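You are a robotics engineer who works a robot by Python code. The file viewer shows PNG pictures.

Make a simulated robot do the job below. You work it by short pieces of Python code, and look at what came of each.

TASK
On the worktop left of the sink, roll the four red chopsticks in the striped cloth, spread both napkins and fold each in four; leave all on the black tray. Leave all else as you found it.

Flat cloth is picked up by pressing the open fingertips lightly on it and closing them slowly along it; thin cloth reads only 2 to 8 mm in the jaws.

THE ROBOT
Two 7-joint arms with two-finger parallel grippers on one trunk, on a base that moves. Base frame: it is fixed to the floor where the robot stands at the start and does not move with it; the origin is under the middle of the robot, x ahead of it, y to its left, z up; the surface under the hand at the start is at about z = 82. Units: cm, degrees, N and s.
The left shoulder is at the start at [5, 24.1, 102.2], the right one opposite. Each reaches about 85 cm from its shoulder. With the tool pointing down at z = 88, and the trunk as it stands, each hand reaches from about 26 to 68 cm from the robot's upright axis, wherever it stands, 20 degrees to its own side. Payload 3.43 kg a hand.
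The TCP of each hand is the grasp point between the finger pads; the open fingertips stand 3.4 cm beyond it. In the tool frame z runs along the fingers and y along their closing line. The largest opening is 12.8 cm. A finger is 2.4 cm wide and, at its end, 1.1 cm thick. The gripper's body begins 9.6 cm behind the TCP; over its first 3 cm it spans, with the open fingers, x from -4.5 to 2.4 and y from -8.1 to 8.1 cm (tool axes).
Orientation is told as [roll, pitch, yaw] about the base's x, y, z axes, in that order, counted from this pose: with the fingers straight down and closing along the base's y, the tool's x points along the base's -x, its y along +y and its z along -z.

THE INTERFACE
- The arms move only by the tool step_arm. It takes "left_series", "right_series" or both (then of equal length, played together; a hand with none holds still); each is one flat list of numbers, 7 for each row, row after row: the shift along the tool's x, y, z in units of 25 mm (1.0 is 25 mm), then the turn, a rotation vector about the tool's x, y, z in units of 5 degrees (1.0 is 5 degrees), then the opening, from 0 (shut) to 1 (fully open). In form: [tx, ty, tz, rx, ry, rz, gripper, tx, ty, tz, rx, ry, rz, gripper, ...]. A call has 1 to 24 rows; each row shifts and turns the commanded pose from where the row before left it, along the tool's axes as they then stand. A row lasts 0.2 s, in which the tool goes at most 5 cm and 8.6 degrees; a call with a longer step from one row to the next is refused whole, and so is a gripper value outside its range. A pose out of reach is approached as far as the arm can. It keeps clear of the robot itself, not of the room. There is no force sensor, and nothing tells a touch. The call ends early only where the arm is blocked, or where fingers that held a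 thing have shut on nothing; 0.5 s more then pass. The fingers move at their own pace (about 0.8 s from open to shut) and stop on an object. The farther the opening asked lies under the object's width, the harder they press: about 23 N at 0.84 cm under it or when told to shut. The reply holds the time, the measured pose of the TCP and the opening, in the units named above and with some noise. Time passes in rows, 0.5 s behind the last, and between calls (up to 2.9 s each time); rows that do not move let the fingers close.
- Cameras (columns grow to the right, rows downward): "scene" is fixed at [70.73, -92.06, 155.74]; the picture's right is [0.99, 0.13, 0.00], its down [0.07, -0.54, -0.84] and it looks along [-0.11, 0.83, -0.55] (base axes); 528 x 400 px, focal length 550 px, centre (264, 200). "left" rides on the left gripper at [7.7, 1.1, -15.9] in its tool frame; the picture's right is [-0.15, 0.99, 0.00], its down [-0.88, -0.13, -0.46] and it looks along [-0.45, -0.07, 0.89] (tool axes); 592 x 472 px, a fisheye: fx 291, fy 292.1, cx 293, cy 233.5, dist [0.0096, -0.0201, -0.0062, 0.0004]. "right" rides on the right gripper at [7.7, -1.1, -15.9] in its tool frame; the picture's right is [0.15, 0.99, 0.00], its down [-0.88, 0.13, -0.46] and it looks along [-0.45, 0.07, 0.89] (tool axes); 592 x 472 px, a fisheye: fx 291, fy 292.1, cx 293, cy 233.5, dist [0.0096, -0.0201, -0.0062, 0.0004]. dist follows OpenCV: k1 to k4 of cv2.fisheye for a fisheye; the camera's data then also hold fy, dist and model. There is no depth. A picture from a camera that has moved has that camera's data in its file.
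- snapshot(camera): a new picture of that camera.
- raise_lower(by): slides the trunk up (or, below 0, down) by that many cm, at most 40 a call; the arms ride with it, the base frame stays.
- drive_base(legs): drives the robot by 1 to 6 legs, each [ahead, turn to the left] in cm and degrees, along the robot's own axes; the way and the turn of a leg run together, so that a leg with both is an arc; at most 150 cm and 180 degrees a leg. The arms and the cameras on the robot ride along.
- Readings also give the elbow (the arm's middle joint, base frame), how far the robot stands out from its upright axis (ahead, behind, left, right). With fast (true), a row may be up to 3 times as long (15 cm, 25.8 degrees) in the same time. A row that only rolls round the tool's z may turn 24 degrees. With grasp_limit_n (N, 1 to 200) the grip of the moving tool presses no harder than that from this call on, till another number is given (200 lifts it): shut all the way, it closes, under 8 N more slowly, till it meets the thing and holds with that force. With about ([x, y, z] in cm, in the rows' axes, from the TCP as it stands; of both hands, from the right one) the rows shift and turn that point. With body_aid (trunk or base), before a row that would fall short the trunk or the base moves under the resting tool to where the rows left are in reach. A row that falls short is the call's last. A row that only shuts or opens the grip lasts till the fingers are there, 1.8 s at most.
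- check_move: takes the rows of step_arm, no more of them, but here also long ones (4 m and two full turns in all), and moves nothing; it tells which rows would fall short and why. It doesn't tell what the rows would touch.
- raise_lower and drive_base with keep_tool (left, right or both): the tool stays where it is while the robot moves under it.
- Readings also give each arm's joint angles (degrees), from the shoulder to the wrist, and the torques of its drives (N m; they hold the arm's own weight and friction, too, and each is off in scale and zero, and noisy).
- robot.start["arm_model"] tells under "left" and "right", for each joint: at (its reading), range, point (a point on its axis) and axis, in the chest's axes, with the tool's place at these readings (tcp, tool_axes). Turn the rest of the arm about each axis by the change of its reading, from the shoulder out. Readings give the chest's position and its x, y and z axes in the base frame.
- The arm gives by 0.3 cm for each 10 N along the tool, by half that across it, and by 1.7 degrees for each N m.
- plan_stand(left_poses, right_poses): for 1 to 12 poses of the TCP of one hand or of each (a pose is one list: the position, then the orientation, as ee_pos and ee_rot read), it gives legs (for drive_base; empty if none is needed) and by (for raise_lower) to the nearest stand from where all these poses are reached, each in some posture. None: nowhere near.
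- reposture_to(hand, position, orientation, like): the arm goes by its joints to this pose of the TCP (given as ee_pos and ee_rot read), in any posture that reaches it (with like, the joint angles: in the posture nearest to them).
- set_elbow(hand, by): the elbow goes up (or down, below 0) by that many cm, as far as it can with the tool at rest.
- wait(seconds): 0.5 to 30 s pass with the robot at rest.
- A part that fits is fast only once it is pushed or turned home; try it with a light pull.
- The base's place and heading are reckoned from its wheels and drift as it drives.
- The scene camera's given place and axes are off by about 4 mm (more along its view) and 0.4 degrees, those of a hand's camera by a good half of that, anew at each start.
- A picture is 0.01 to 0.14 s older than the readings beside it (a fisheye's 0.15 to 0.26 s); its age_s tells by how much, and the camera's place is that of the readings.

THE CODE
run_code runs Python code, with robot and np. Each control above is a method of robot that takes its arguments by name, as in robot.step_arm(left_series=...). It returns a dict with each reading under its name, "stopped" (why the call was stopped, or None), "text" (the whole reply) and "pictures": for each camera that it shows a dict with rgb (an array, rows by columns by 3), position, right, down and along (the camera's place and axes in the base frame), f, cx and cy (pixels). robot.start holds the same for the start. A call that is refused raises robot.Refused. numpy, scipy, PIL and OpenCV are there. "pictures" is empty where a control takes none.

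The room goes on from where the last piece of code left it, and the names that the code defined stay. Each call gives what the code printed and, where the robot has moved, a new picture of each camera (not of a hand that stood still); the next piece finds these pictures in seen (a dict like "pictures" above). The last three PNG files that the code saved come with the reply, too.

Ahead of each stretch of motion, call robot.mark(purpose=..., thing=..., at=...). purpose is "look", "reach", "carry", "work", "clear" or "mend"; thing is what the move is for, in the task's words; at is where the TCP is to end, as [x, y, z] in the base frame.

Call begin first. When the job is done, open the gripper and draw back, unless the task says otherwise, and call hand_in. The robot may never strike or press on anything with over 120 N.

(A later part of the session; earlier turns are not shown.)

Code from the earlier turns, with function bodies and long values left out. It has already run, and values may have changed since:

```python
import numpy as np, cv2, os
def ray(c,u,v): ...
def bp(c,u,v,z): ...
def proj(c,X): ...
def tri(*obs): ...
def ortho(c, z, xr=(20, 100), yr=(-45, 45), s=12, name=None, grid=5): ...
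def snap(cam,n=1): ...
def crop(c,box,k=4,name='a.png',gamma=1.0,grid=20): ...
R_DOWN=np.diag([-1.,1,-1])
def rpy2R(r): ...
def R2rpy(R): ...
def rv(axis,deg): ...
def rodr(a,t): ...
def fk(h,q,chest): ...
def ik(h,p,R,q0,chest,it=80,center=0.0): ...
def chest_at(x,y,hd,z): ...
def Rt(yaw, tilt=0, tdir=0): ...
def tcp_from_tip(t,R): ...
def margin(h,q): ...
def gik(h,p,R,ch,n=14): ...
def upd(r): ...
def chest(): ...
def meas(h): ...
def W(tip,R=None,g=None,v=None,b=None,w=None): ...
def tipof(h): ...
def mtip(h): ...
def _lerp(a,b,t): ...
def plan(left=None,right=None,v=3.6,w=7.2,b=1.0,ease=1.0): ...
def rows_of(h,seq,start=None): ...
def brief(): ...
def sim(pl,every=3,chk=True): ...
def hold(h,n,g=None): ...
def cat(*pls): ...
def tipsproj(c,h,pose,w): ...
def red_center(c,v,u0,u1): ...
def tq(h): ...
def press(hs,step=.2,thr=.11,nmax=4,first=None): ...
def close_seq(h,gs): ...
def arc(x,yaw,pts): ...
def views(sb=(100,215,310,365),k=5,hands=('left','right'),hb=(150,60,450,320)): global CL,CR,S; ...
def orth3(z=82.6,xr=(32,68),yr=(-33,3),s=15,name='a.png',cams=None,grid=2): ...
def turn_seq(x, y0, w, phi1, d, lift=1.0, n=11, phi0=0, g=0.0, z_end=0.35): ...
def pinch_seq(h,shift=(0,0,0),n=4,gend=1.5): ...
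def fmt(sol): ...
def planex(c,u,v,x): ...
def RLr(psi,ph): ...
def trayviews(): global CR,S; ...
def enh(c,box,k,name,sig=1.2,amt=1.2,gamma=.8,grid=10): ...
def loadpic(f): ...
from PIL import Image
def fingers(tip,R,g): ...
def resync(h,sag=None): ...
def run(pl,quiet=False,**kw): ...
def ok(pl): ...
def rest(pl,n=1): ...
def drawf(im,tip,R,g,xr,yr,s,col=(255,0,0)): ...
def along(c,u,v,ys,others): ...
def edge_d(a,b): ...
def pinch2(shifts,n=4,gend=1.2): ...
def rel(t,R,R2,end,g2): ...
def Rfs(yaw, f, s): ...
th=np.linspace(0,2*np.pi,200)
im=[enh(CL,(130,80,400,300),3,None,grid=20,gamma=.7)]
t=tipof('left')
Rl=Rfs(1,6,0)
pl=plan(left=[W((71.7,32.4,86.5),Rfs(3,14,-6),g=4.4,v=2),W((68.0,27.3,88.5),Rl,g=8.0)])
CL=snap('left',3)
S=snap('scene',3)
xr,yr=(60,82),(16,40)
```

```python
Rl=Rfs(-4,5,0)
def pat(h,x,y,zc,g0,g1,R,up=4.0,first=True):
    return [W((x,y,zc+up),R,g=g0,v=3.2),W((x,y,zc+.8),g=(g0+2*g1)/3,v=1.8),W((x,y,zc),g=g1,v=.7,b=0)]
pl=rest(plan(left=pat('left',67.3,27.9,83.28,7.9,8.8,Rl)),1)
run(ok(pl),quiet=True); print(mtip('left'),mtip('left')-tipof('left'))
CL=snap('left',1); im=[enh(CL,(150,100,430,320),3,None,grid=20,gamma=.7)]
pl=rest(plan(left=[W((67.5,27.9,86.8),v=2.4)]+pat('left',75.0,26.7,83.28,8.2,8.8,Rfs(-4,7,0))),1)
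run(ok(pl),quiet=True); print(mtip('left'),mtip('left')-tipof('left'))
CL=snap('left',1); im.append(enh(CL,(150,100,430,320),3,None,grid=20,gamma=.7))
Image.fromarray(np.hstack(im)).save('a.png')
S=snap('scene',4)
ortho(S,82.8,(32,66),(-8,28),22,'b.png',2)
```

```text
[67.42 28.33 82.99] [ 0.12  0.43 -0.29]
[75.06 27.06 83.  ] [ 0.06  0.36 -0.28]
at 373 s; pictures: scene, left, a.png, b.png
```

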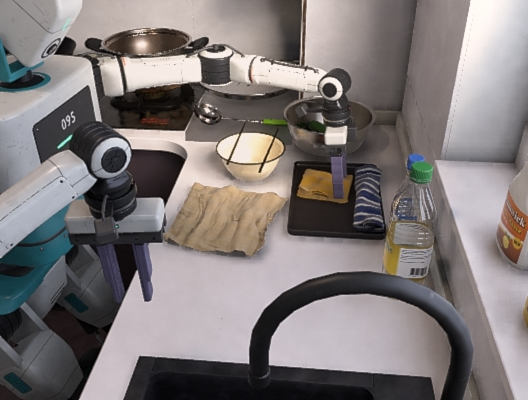

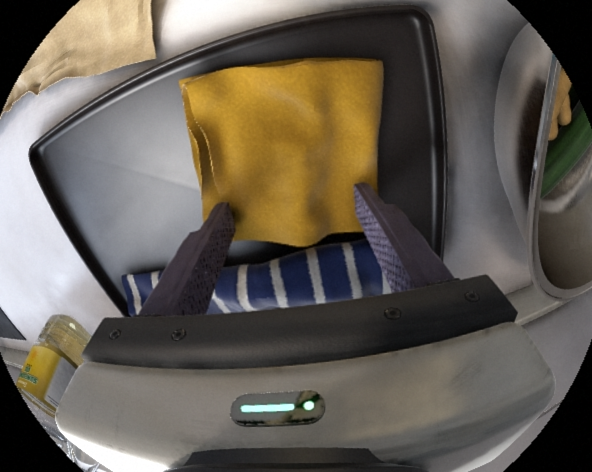

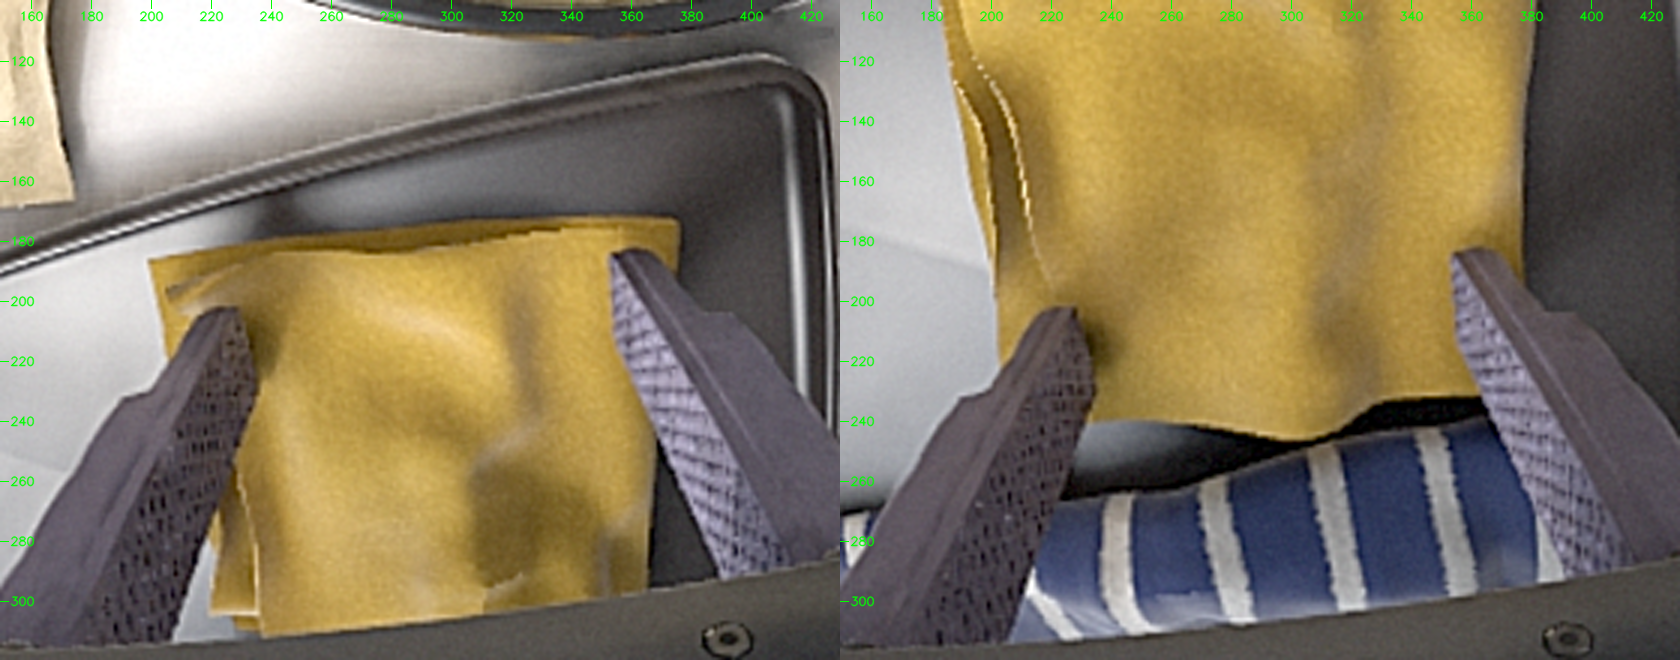

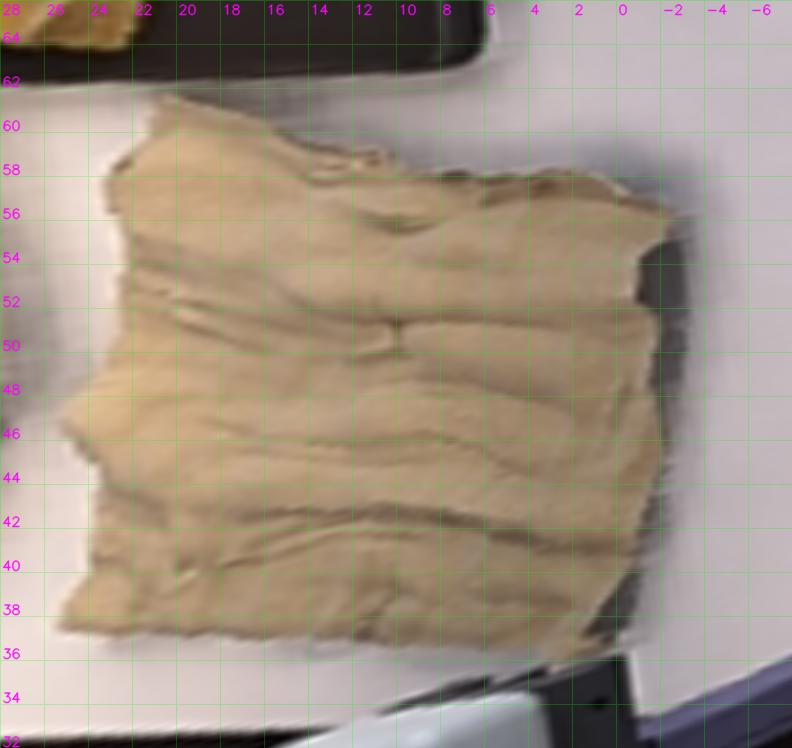

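```python
Rl=Rt(-90,4,-90); Rr=Rt(-250,0,0)
plL=[W((74.5,26.5,88),Rfs(-4,7,0),g=8.8,v=2.6),W((63,16,95),Rt(-40,8,-45),g=7.5),W((47,16.5,94.5),Rt(-80,6,-85),g=6.6),W((42.3,18.0,88),Rl,g=6.4)]
plR=[W((43,-29,95),Rt(-261,4,90),g=3.8),W((43,-17,93),Rt(-256,2,90),g=5),W((42.5,-3,90),Rt(-251,0,0),g=6.2),W((42.2,2.6,87.5),Rr,g=6.4)]
pl=plan(left=plL,right=plR,v=4)
sim(pl,3)
```

```text
left 2 [73.1 25.2 88.8] [ 95.  36. -88.  57.  89. -89.  18.] 0.0 elb [ 42.  37. 112.] wr [ 70.  26. 116.]
left 5 [66.5 19.2 92.8] [100.  42. -88.  78.  94. -92.  14.] 0.0 elb [ 40.  40. 114.] wr [ 64.  21. 120.]
left 8 [59.1 16.1 94.9] [104.  47. -88.  95. 101. -93.   5.] 0.0 elb [ 39.  42. 116.] wr [ 57.  19. 122.]
left 11 [50.8 16.4 94.6] [107.  54. -89. 112. 106. -93.  -6.] 0.0 elb [ 36.  45. 116.] wr [ 50.  19. 121.]
left 14 [43.4 17.6 89.5] [104.  62. -91. 129. 103. -90. -14.] 0.0 elb [ 33.  48. 114.] wr [ 43.  20. 116.]
left 15 [42.3 18.  88. ] [102.  63. -92. 132. 101. -89. -15.] 0.0 elb [ 32.  48. 113.] wr [ 42.  20. 115.]
left 16 rows; min margin 12 max err 0.0
right 2 [ 43.  -27.6  94.8] [107.  59. -87. 117. -72.  98. 135.] 0.0 elb [ 24. -52. 115.] wr [ 43. -29. 122.]
right 5 [ 43.  -20.7  93.6] [113.  47. -96. 118. -70.  90. 142.] 0.0 elb [ 29. -48. 119.] wr [ 43. -22. 121.]
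right 8 [ 42.9 -13.6  92.3] [ 116.   33. -101.  116.  -68.   83.  148.] 0.0 elb [ 33. -43. 122.] wr [ 43. -14. 119.]
right 11 [42.6 -6.3 90.7] [ 118.   18. -105.  110.  -66.   76.  152.] 0.0 elb [ 36. -35. 124.] wr [ 43.  -7. 118.]
right 14 [42.3  1.3 88.1] [ 118.    2. -107.  101.  -64.   71.  154.] 0.0 elb [ 37. -27. 124.] wr [ 42.   1. 115.]
right 15 [42.2  2.6 87.5] [ 118.   -0. -108.   99.  -63.   70.  154.] 0.0 elb [ 38. -26. 124.] wr [ 42.   3. 115.]
right 16 rows; min margin 11 max err 0.0
every row is in reach
at 373 s; pictures: scene
```

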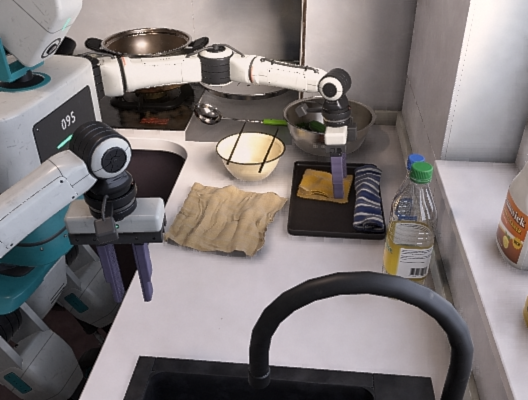

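```python
plL+= [W((42.3,18.0,83.1),v=2.2),W((42.3,18.0,82.4),v=.7)]
plR[-1]=W((42.4,3.0,87.5),Rr,g=6.4)
plR+= [W((42.4,3.1,82.8),v=2.2),W((42.4,3.1,82.02),v=.7)]
pl=plan(left=plL,right=plR,v=4); ok(pl)
robot.mark(purpose='work',thing='beige napkin',at=list(tcp_from_tip(pl['right'][-1][0],Rr)))
run(rest(pl,1))
S=snap('scene',2); CL=snap('left',2); CR=snap('right',2)
orth3(82.4,(30,68),(-8,30),15,'b.png')
enh(S,(270,130,400,250),6,'a.png',grid=10)
```

```text
left tip [42.33 18.43 82.2 ] err [ 0.03  0.43 -0.2 ] rot [0.0, -3.9, -90.2] w 6.21 q [87.9, 64.5, -89.8, 133.1, 89.3, -85.6, -16.0] elb [32.3, 48.6, 109.5]
right tip [42.08  3.06 82.19] err [-0.32 -0.04  0.17] rot [0.1, 0.0, 110.2] w 6.38 q [88.1, 1.9, -89.8, 98.8, -91.8, 90.4, 161.1] elb [40.9, -27.0, 109.0]
t 377.1 chest [7.21, -0.43, 110.05]
at 377 s; pictures: scene, right, left, b.png, a.png
```

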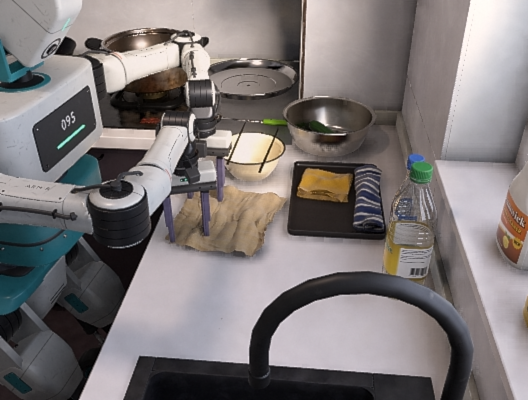

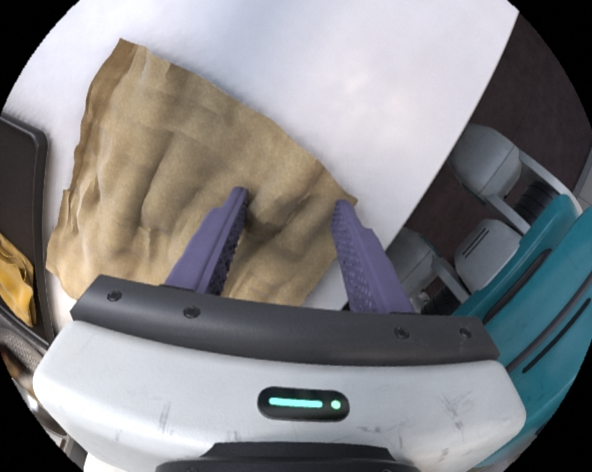

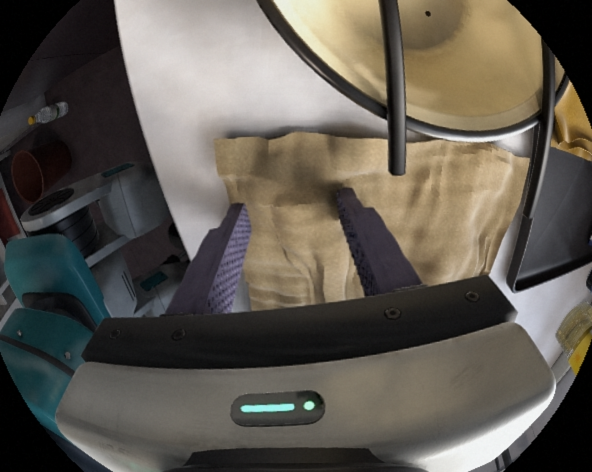

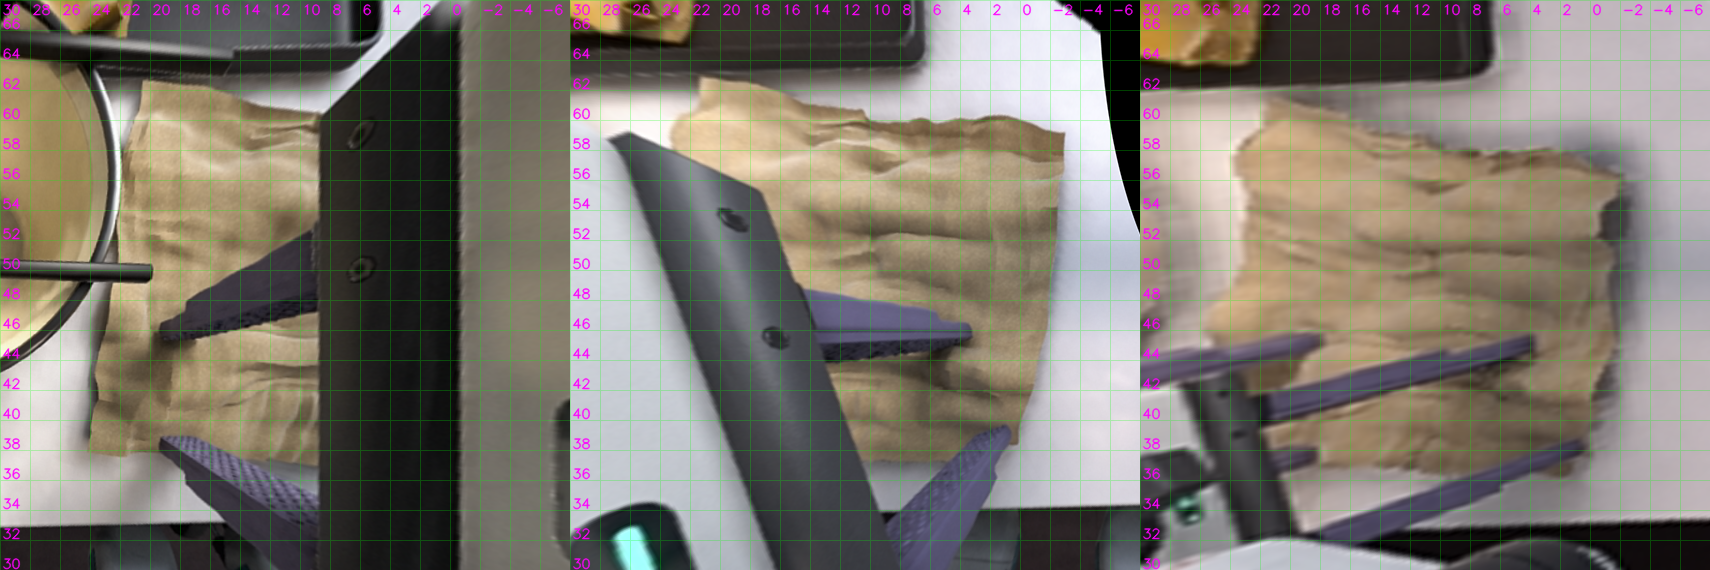

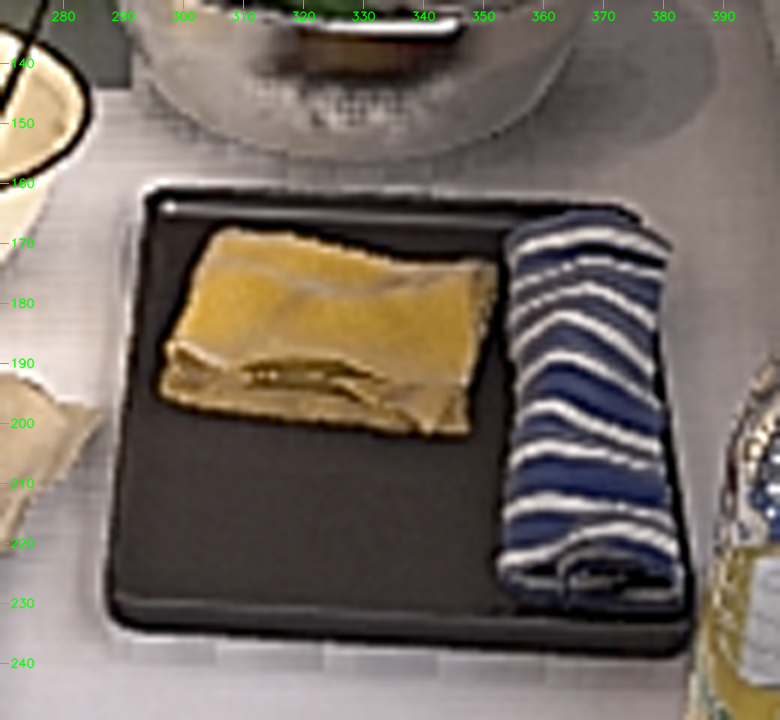

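```python
pl=plan(left=[W((41.4,18.3,82.4),g=8.3,v=.3)],right=[W((41.35,2.5,82.02),g=8.7,v=.3)])
run(rest(ok(pl),1))
S=snap('scene',2); CL=snap('left',2); CR=snap('right',2)
orth3(82.4,(30,68),(-8,30),15,'b.png')
```

```text
left tip [41.49 18.66 82.2 ] err [ 0.09  0.36 -0.2 ] rot [0.2, -4.1, -90.0] w 8.07 q [87.7, 65.9, -89.6, 135.1, 89.0, -85.4, -15.3] elb [31.6, 48.99, 109.5]
right tip [41.08  2.45 82.19] err [-0.27 -0.05  0.17] rot [0.1, -0.1, 110.2] w 8.69 q [88.0, 3.2, -89.8, 101.9, -91.8, 90.4, 162.9] elb [40.8, -27.6, 109.0]
t 379.3 chest [7.22, -0.43, 110.05]
at 379 s; pictures: scene, right, left, b.png
```

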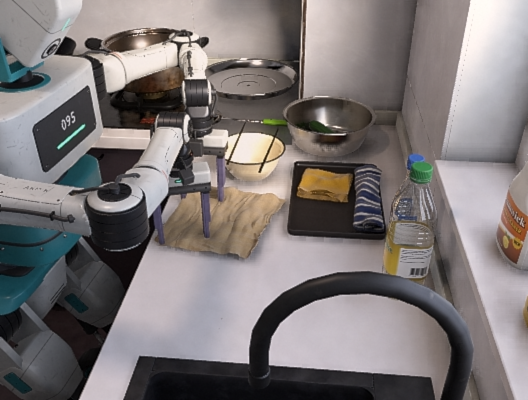

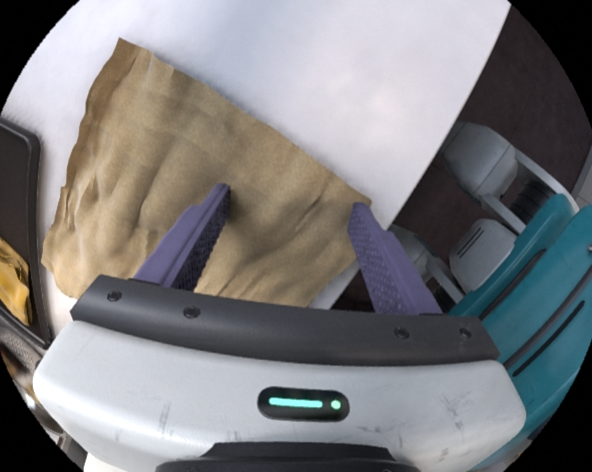

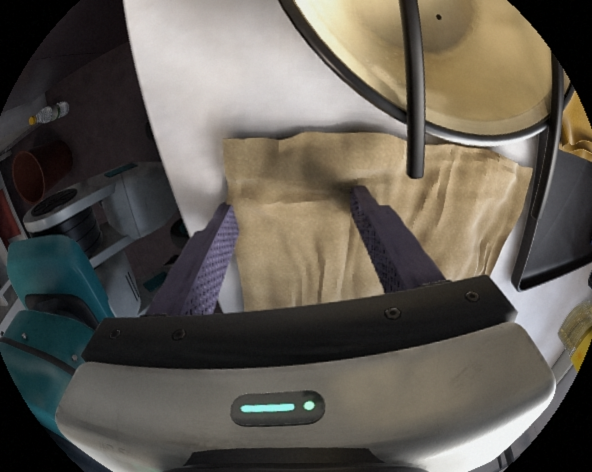

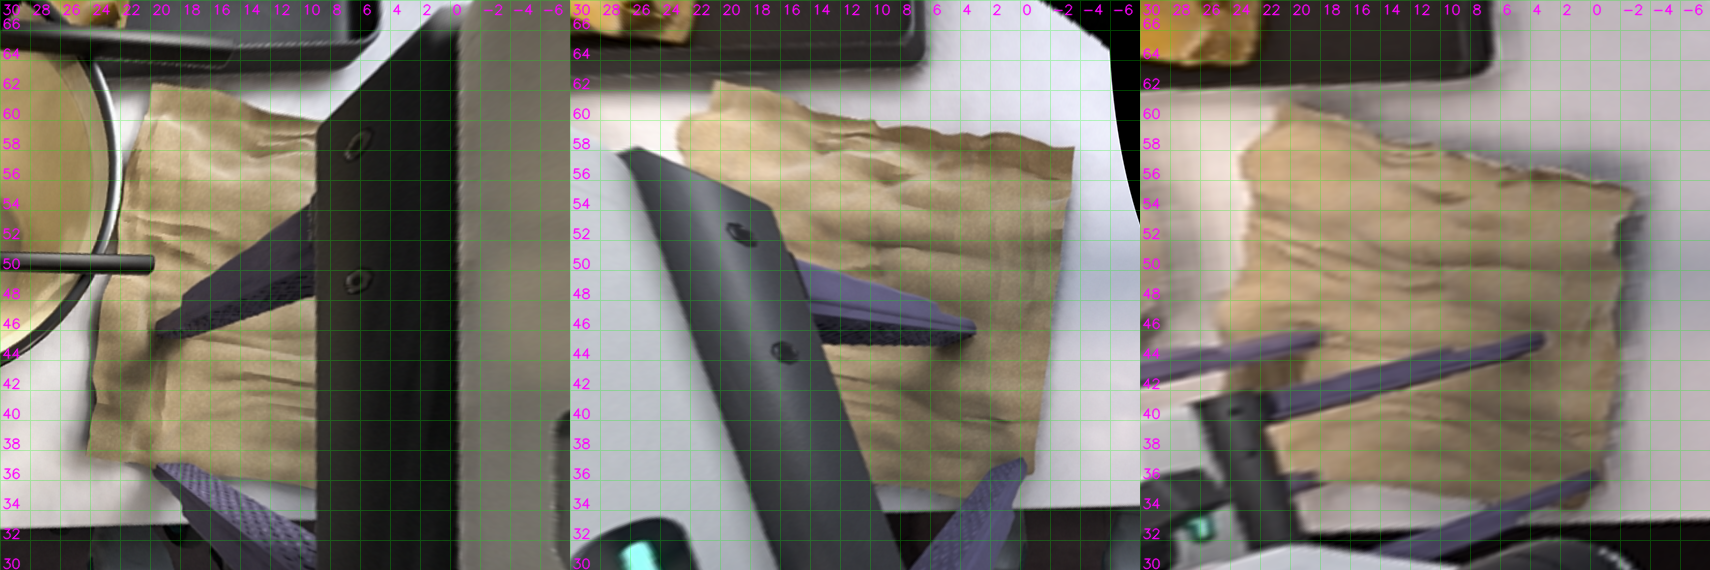

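```python
Rl=Rt(-99,3,-99); Rr=Rt(-278,0,0)
pl=plan(left=[W((41.6,18.0,86.3),g=8.3,v=2.4),W((50,14.5,88.3),Rt(-95,4,-95),g=5.5),W((58.8,15.2,87.3),Rl,g=3.9)],
        right=[W((41.6,2.3,86.0),g=8.7,v=2.4),W((49,0,88.3),Rt(-262),g=5.5),W((56.6,-0.3,87.3),Rr,g=3.9)])
sim(pl,4); ok(pl)
robot.mark(purpose='reach',thing='beige napkin',at=list(tcp_from_tip(np.array([56.6,-0.3,82.05]),Rr)))
run(rest(pl,2))
S=snap('scene',3); CL=snap('left',3); CR=snap('right',3)
xr=(32,68)
a=ortho(CL,82.6,xr,(6,28),24,None,2); drawf(a,(58.9,15.6,82.2),Rl,3.9,xr,(6,28),24)
b=ortho(CR,82.6,xr,(-8,14),24,None,2); drawf(b,(56.4,-.3,82.2),Rr,3.9,xr,(-8,14),24)
Image.fromarray(np.hstack([a,b,ortho(S,82.6,xr,(-8,28),24,None,2)])).save('a.png')
```

```text
left 3 [47.1 15.7 87.6] [ 96.  55. -88. 121.  98. -90. -21.] 0.0 elb [ 36.  45. 112.] wr [ 47.  18. 115.]
left 7 [58.8 15.2 87.3] [ 97.  43. -92.  92.  97. -90. -44.] 0.0 elb [ 40.  40. 113.] wr [ 59.  17. 114.]
left 8 rows; min margin 9 max err 0.0
right 3 [46.4  0.8 87.5] [104.   5. -97.  93. -76.  83. 159.] 0.0 elb [ 40. -28. 117.] wr [ 46.   1. 115.]
right 7 [56.6 -0.3 87.3] [ 106.   -2. -106.   67.  -69.   82.  158.] 0.0 elb [ 40. -25. 118.] wr [ 57.  -0. 114.]
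right 8 rows; min margin 9 max err 0.0
every row is in reach
left tip [58.89 15.58 86.85] err [ 0.09  0.38 -0.45] rot [-0.3, -3.1, -99.2] w 3.89 q [91.6, 42.9, -86.1, 92.1, 93.7, -92.9, -44.1] elb [40.4, 40.3, 111.2]
right tip [56.3  -0.32 87.42] err [-0.3  -0.02  0.12] rot [0.2, 0.1, 82.1] w 3.89 q [92.9, 0.0, -86.5, 68.1, -88.4, 94.5, 160.5] elb [40.9, -25.9, 112.1]
t 381.5 chest [7.25, -0.41, 110.38]
at 382 s; pictures: scene, right, left, a.png
```

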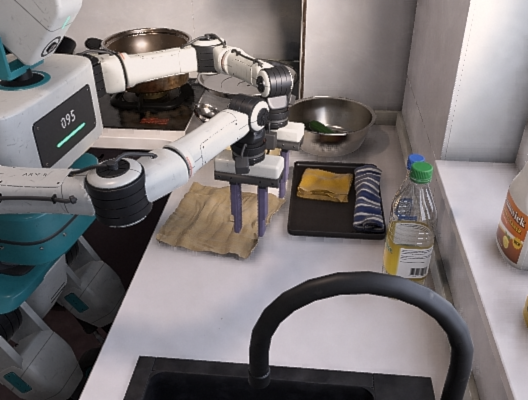

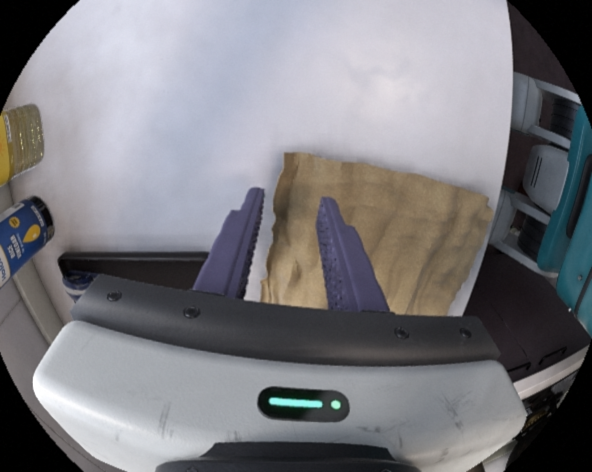

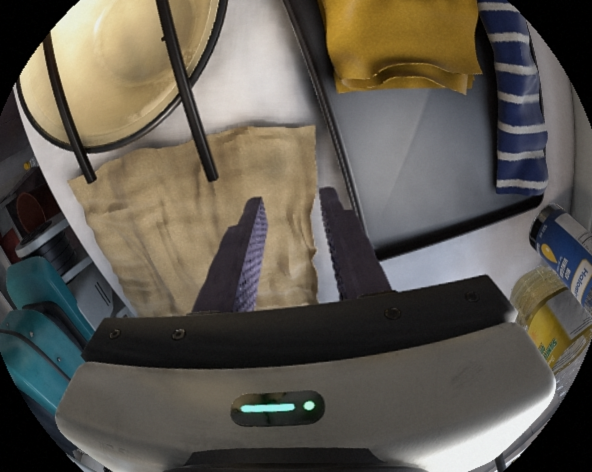

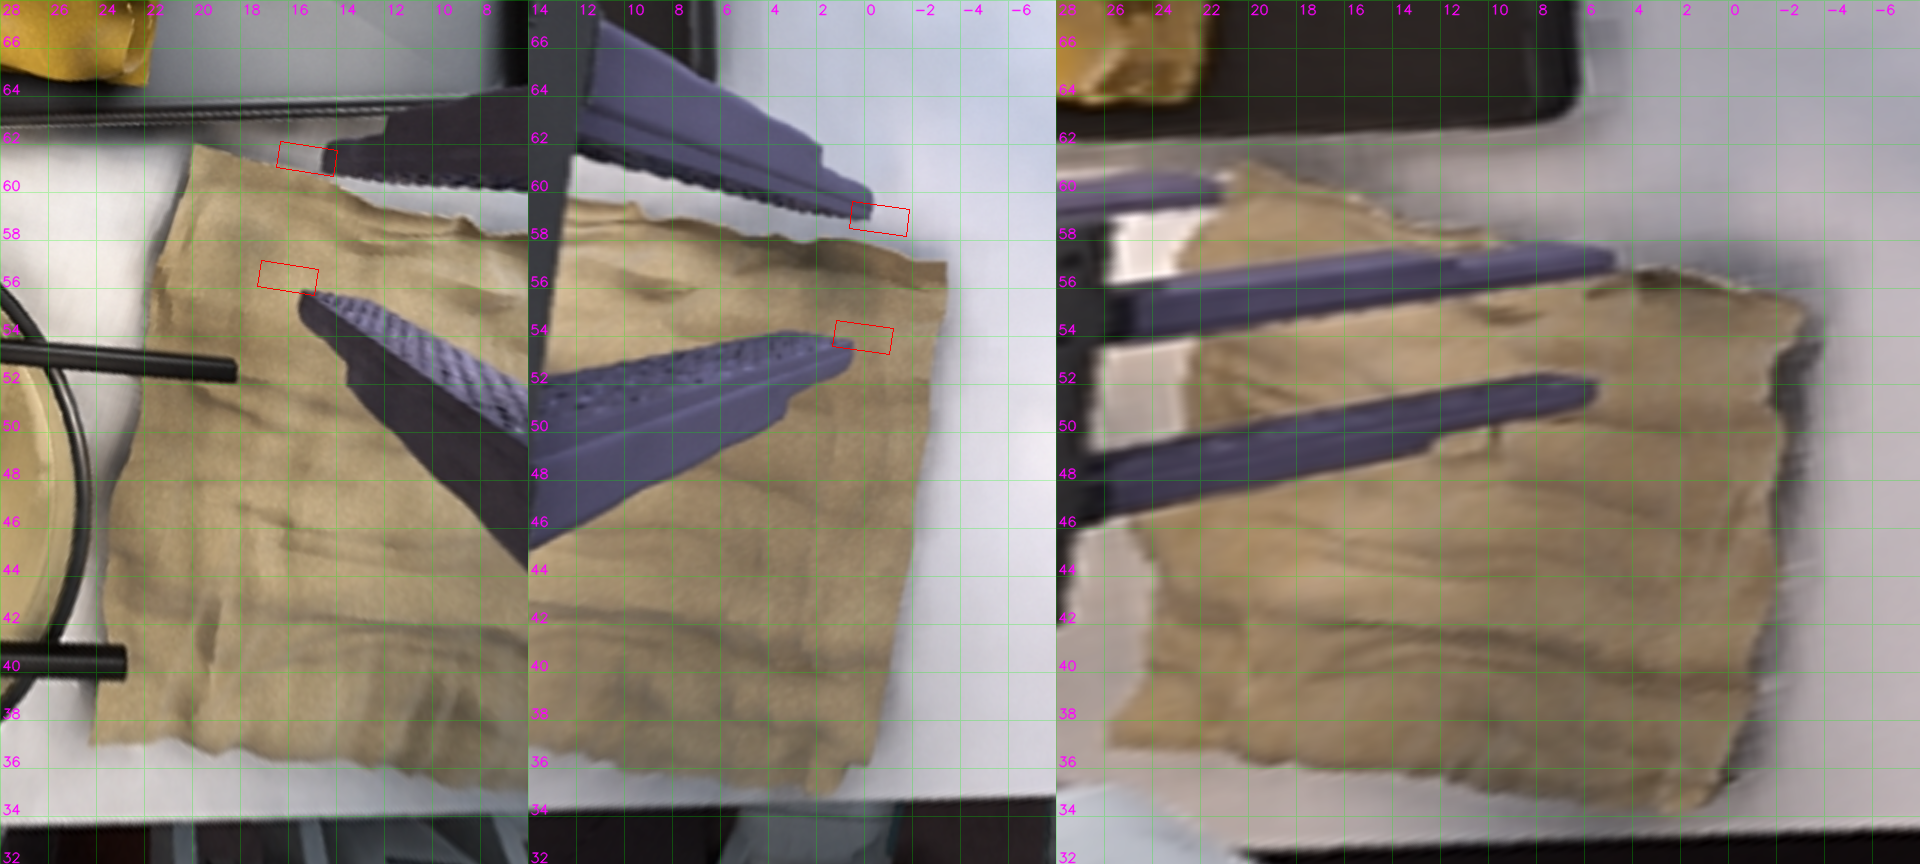

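```python
pl=plan(left=[W((59.0,15.3,83.2),v=2),W((59.0,15.3,82.42),v=.7)],right=[W((56.85,-0.5,82.8),v=2),W((56.85,-0.5,82.02),v=.7)])
run(rest(ok(pl),1))
CL=snap('left',1); CR=snap('right',1)
im1=[enh(CL,(220,110,380,290),3,None,grid=20),enh(CR,(220,110,380,290),3,None,grid=20)]
p2=ok(pinch2({'left':(-1.7,.27,0),'right':(-1.7,.24,0)},n=4))
run(p2,grasp_limit_n=15)
CL=snap('left',1); CR=snap('right',1)
im1+=[enh(CL,(220,110,380,290),3,None,grid=20),enh(CR,(220,110,380,290),3,None,grid=20)]
Image.fromarray(np.hstack(im1)).save('a.png')
```

```text
left tip [59.1  15.68 82.19] err [ 0.1   0.38 -0.23] rot [0.1, -3.0, -99.1] w 3.91 q [88.4, 43.2, -89.6, 92.3, 90.9, -87.2, -44.5] elb [40.3, 40.4, 109.5]
right tip [56.55 -0.57 82.15] err [-0.3  -0.07  0.13] rot [0.1, 0.1, 82.1] w 3.89 q [88.6, 0.4, -89.9, 68.3, -91.3, 89.7, 160.1] elb [40.9, -26.2, 109.4]
t 383.1 chest [7.21, -0.43, 110.15]
left tip [57.35 15.93 82.19] err [ 0.05  0.36 -0.23] rot [0.2, -3.1, -99.2] w 0.2 q [88.1, 45.6, -89.3, 97.2, 90.6, -87.2, -42.1] elb [39.6, 41.5, 109.4]
right tip [54.85 -0.38 82.18] err [-0.3  -0.12  0.16] rot [-0.3, -0.1, 82.1] w 0.19 q [88.6, 2.0, -89.9, 73.9, -91.6, 89.5, 164.1] elb [40.9, -27.0, 109.4]
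t 384.8 chest [7.2, -0.43, 110.15]
at 385 s; pictures: scene, right, left, a.png
```

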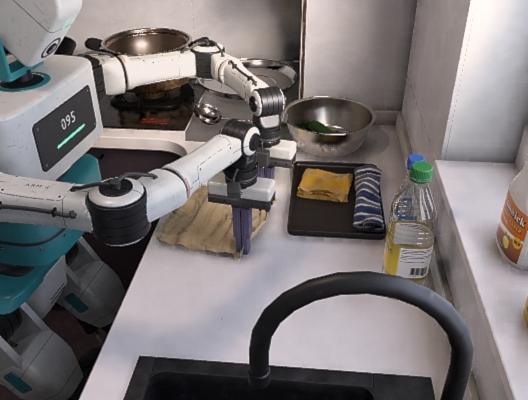

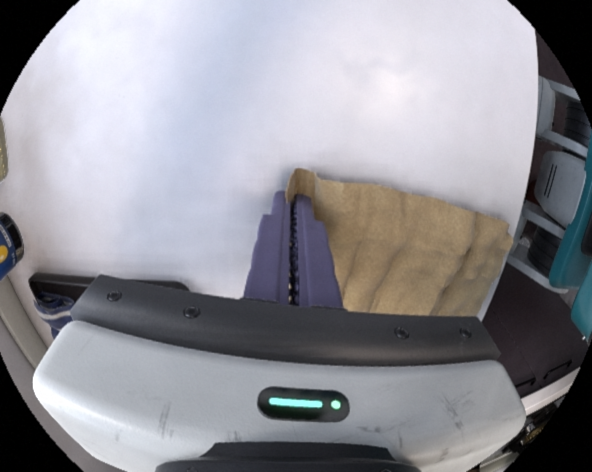

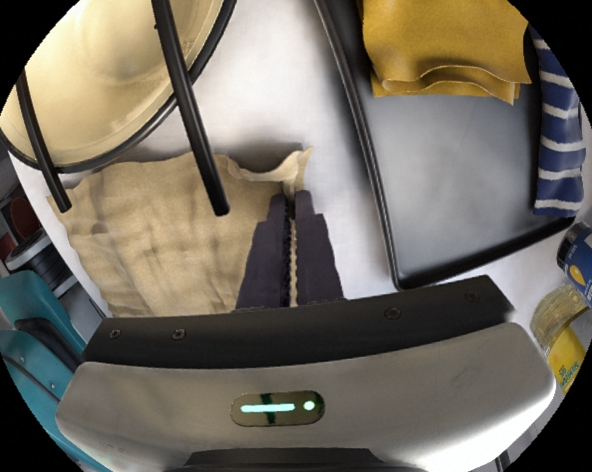

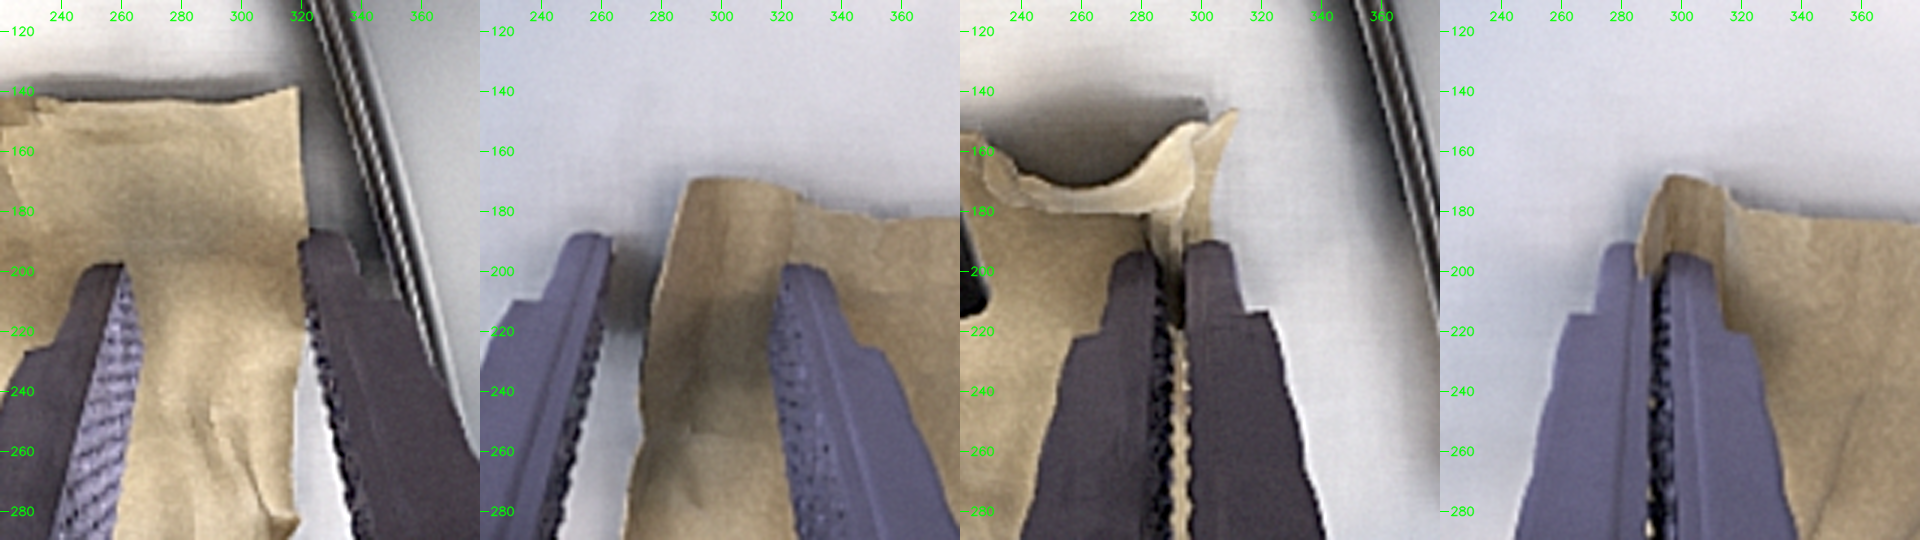

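```python
tl,tr=tipof('left'),tipof('right'); c0=(tl+tr)/2; hv=(tl-tr)/2; hv[2]=0
def two(c,rot,z,f=0):
    Q=rv([0,0,1],rot); h=Q@hv; c=np.array([c[0],c[1],z])
    return c+h+[0,0,.42], c-h
wl=[];wr=[]
for c,rot,z,v in(((56.9,5.0),0,83.0,1.6),((58.6,-5.5),2,83.2,2.6),((62.5,-9.6),6,83.2,2.4),((67.5,-10.0),8.5,83.2,2.0)):
    a,b=two(c,rot,z); wl.append(W(a,Rt(-99+rot,3,-90),v=v)); wr.append(W(b,Rt(-278+rot,0,0)))
pl=plan(left=wl,right=wr); sim(pl,4); ok(pl)
robot.mark(purpose='carry',thing='beige napkin',at=list(tcp_from_tip(pl['right'][-1][0],pl['right'][-1][1])))
run(rest(pl,1))
S=snap('scene',3); CL=snap('left',3); CR=snap('right',3)
orth3(82.6,(40,74),(-26,10),17,'b.png')
enh(S,(150,200,340,350),5,'a.png',grid=20)
```

```text
left 3 [58.5  9.1 83.5] [ 91.  34. -91.  91.  92. -87. -36.] 0.0 elb [ 43.  36. 111.] wr [ 58.  10. 110.]
left 7 [61.2  0.2 83.6] [ 92.  17. -92.  73.  93. -87. -33.] 0.0 elb [ 45.  27. 111.] wr [ 61.   2. 111.]
left 11 [67.4 -2.  83.6] [ 90.   3. -90.  45.  92. -88. -44.] 0.0 elb [ 45.  20. 110.] wr [ 67.  -1. 111.]
left 12 rows; min margin 26 max err 0.0
right 3 [56.6 -6.8 83.1] [ 95.  11. -97.  77. -84.  85. 158.] 0.0 elb [ 40. -32. 113.] wr [ 57.  -7. 110.]
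right 7 [ 60.3 -15.7  83.2] [  97.   20. -101.   74.  -81.   84.  141.] 0.0 elb [ 39. -36. 113.] wr [ 60. -16. 110.]
right 11 [ 67.6 -18.   83.2] [ 93.   9. -99.  43. -81.  87. 118.] 0.0 elb [ 40. -31. 112.] wr [ 68. -18. 110.]
right 12 rows; min margin 9 max err 0.0
every row is in reach
left tip [67.39 -1.67 83.12] err [-0.01  0.35 -0.5 ] rot [0.0, -3.0, -90.6] w 0.2 q [88.9, 4.2, -87.6, 45.7, 89.7, -88.8, -43.6] elb [45.5, 20.3, 109.7]
right tip [ 67.38 -18.03  83.28] err [-0.23 -0.04  0.08] rot [-0.1, 0.1, 90.5] w 0.19 q [89.7, 9.7, -89.0, 45.0, -91.0, 90.4, 119.2] elb [40.3, -31.2, 110.1]
t 387.6 chest [7.25, -0.41, 110.17]
at 388 s; pictures: scene, right, left, b.png, a.png
```

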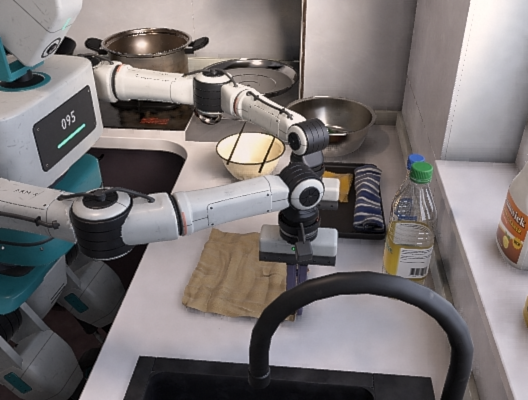

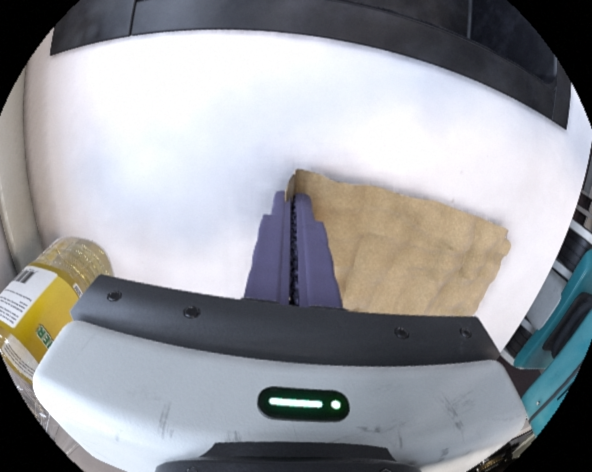

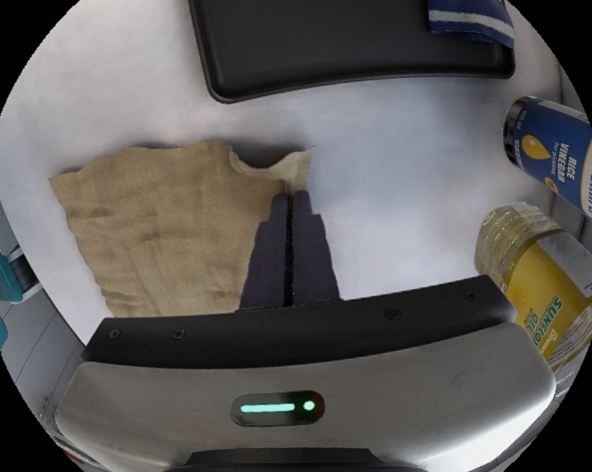

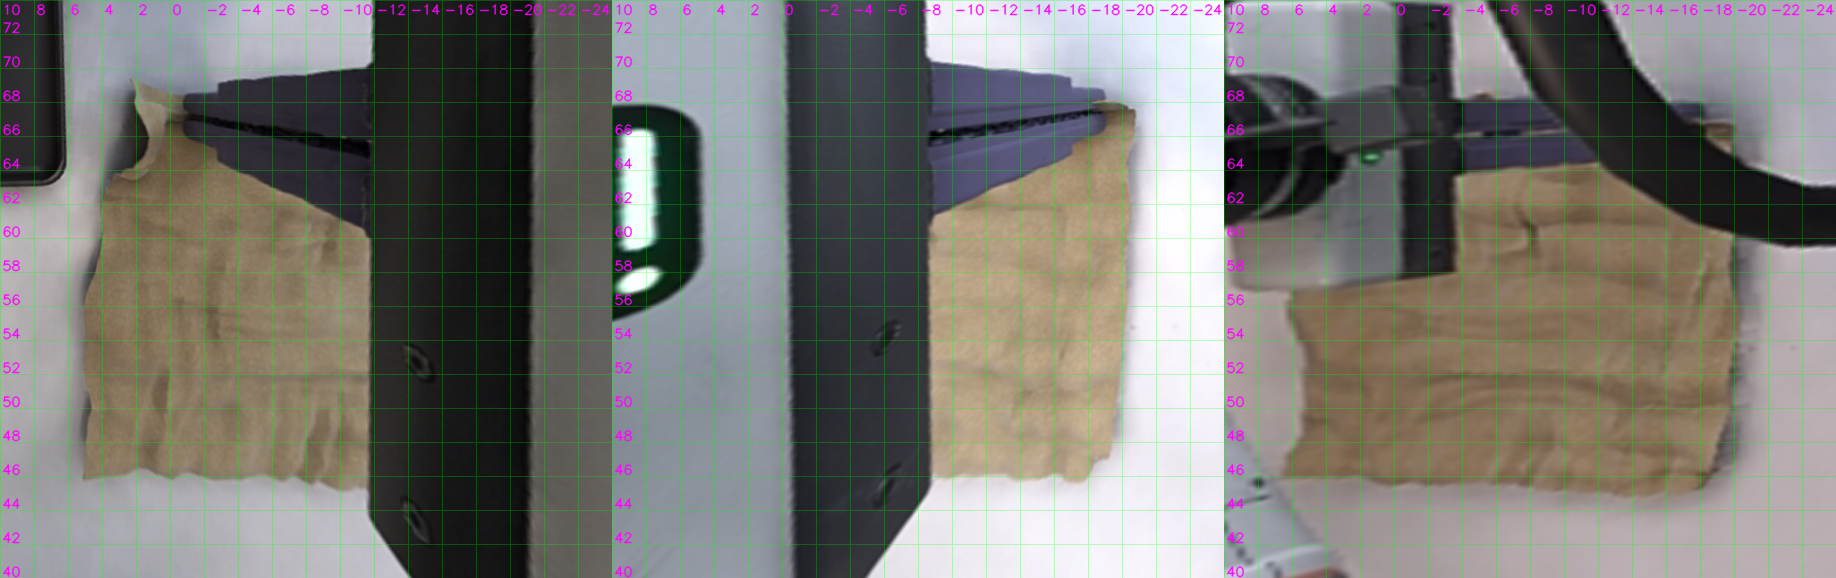

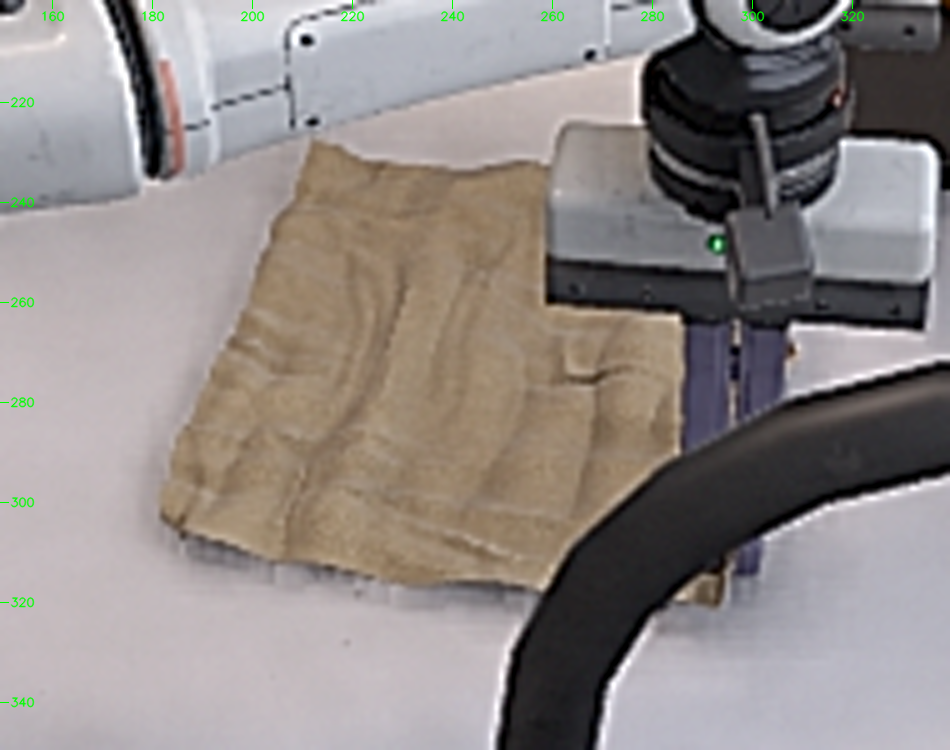

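```python
def Rf(yaw,f,s=0): return rv([0,1,0],-f)@rv([1,0,0],-s)@rv([0,0,1],yaw)@R_DOWN
pl=plan(left=[W((64.3,-1.7,87.4),Rf(-90,4,3),v=2.2),W((58.5,-1.3,92.5),Rf(-90,10,3),v=2.4,b=1.5),W((52.7,-0.9,88.6),Rf(-90,17,3),v=2.4),W((49.6,-0.7,84.9),Rf(-90,20,3),v=1.8)],
        right=[W((64.3,-17.8,86.9),Rf(-269,4)),W((58.2,-17.4,92.0),Rf(-268,10)),W((52.2,-17.0,88.1),Rf(-266,17)),W((49.0,-16.8,84.4),Rf(-265,20))])
sim(pl,3)
```

```text
left 2 [64.1 -1.7 87.5] [ 94.  12. -88.  67.  90. -89. -30.] 0.0 elb [ 46.  25. 112.] wr [ 62.  -0. 114.]
left 5 [59.1 -1.3 91.3] [101.  19. -90.  87.  92. -88. -16.] 0.0 elb [ 45.  28. 116.] wr [ 55.   0. 118.]
left 8 [53.8 -1.  89.3] [103.  23. -95. 107.  86. -84.  -0.] 0.0 elb [ 44.  30. 117.] wr [ 47.   0. 115.]
left 11 [50.1 -0.7 85.5] [101.  22. -99. 118.  77. -82.  13.] 0.0 elb [ 44.  30. 116.] wr [ 41.   1. 111.]
left 12 [49.6 -0.7 84.9] [ 101.   22. -100.  120.   75.  -81.   14.] 0.0 elb [ 44.  30. 115.] wr [ 40.   1. 110.]
left 13 rows; min margin 24 max err 0.0
right 2 [ 64.  -17.8  87. ] [ 96.  20. -93.  68. -87.  88. 131.] 0.0 elb [ 39. -36. 113.] wr [ 62. -18. 114.]
right 5 [ 58.8 -17.4  90.8] [104.  29. -96.  91. -86.  85. 143.] 0.0 elb [ 36. -41. 117.] wr [ 54. -17. 117.]
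right 8 [ 53.4 -17.1  88.8] [105.  37. -98. 112. -94.  81. 157.] 0.0 elb [ 33. -44. 117.] wr [ 46. -17. 115.]
right 11 [ 49.6 -16.8  85. ] [  97.   40.  -97.  125. -106.   82.  166.] 0.0 elb [ 33. -46. 113.] wr [ 41. -17. 110.]
right 12 [ 49.  -16.8  84.4] [  94.   41.  -95.  127. -109.   83.  167.] 0.0 elb [ 33. -46. 112.] wr [ 40. -17. 110.]
right 13 rows; min margin 5 max err 0.0
every row is in reach
at 388 s; pictures: scene
```

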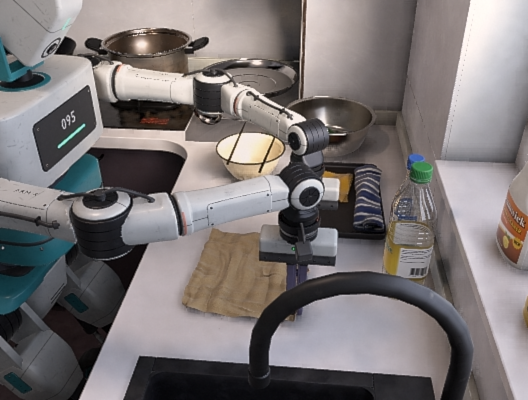

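```python
Rl=Rf(-90,18,3); Rr=Rf(-262,13)
pl=plan(left=[W((64.3,-1.7,87.4),Rf(-90,4,3),v=2.2),W((58.5,-1.3,92.5),Rf(-90,10,3),v=2.4,b=1.5),W((52.7,-0.9,88.6),Rf(-90,15,3),v=2.4),W((49.6,-0.7,84.9),Rl,v=1.8)],
        right=[W((64.3,-17.8,86.9),Rf(-269,3)),W((58.2,-17.4,92.0),Rf(-266,7)),W((52.2,-17.0,88.1),Rf(-263,11)),W((49.0,-16.8,84.4),Rr)])
ok(pl)
robot.mark(purpose='work',thing='beige napkin',at=list(tcp_from_tip(pl['right'][-1][0],Rr)))
run(rest(pl,1))
S=snap('scene',3); CL=snap('left',3); CR=snap('right',3)
orth3(82.8,(40,66),(-26,10),17,'b.png')
Image.fromarray(np.hstack([enh(CL,(190,90,470,310),3,None,grid=20),enh(CR,(130,90,410,310),3,None,grid=20)])).save('a.png')
```

```text
left tip [49.61 -0.29 84.5 ] err [ 0.01  0.41 -0.4 ] rot [17.5, -2.7, -90.9] w 0.2 q [93.5, 23.9, -93.2, 118.1, 74.3, -87.1, 10.0] elb [44.6, 30.9, 111.8]
right tip [ 48.73 -16.89  84.51] err [-0.27 -0.09  0.11] rot [-13.0, 1.7, 97.9] w 0.19 q [91.3, 39.6, -90.1, 120.7, -101.5, 86.8, 157.8] elb [33.1, -45.5, 110.7]
t 390.7 chest [7.24, -0.42, 110.11]
at 391 s; pictures: scene, right, left, b.png, a.png
```

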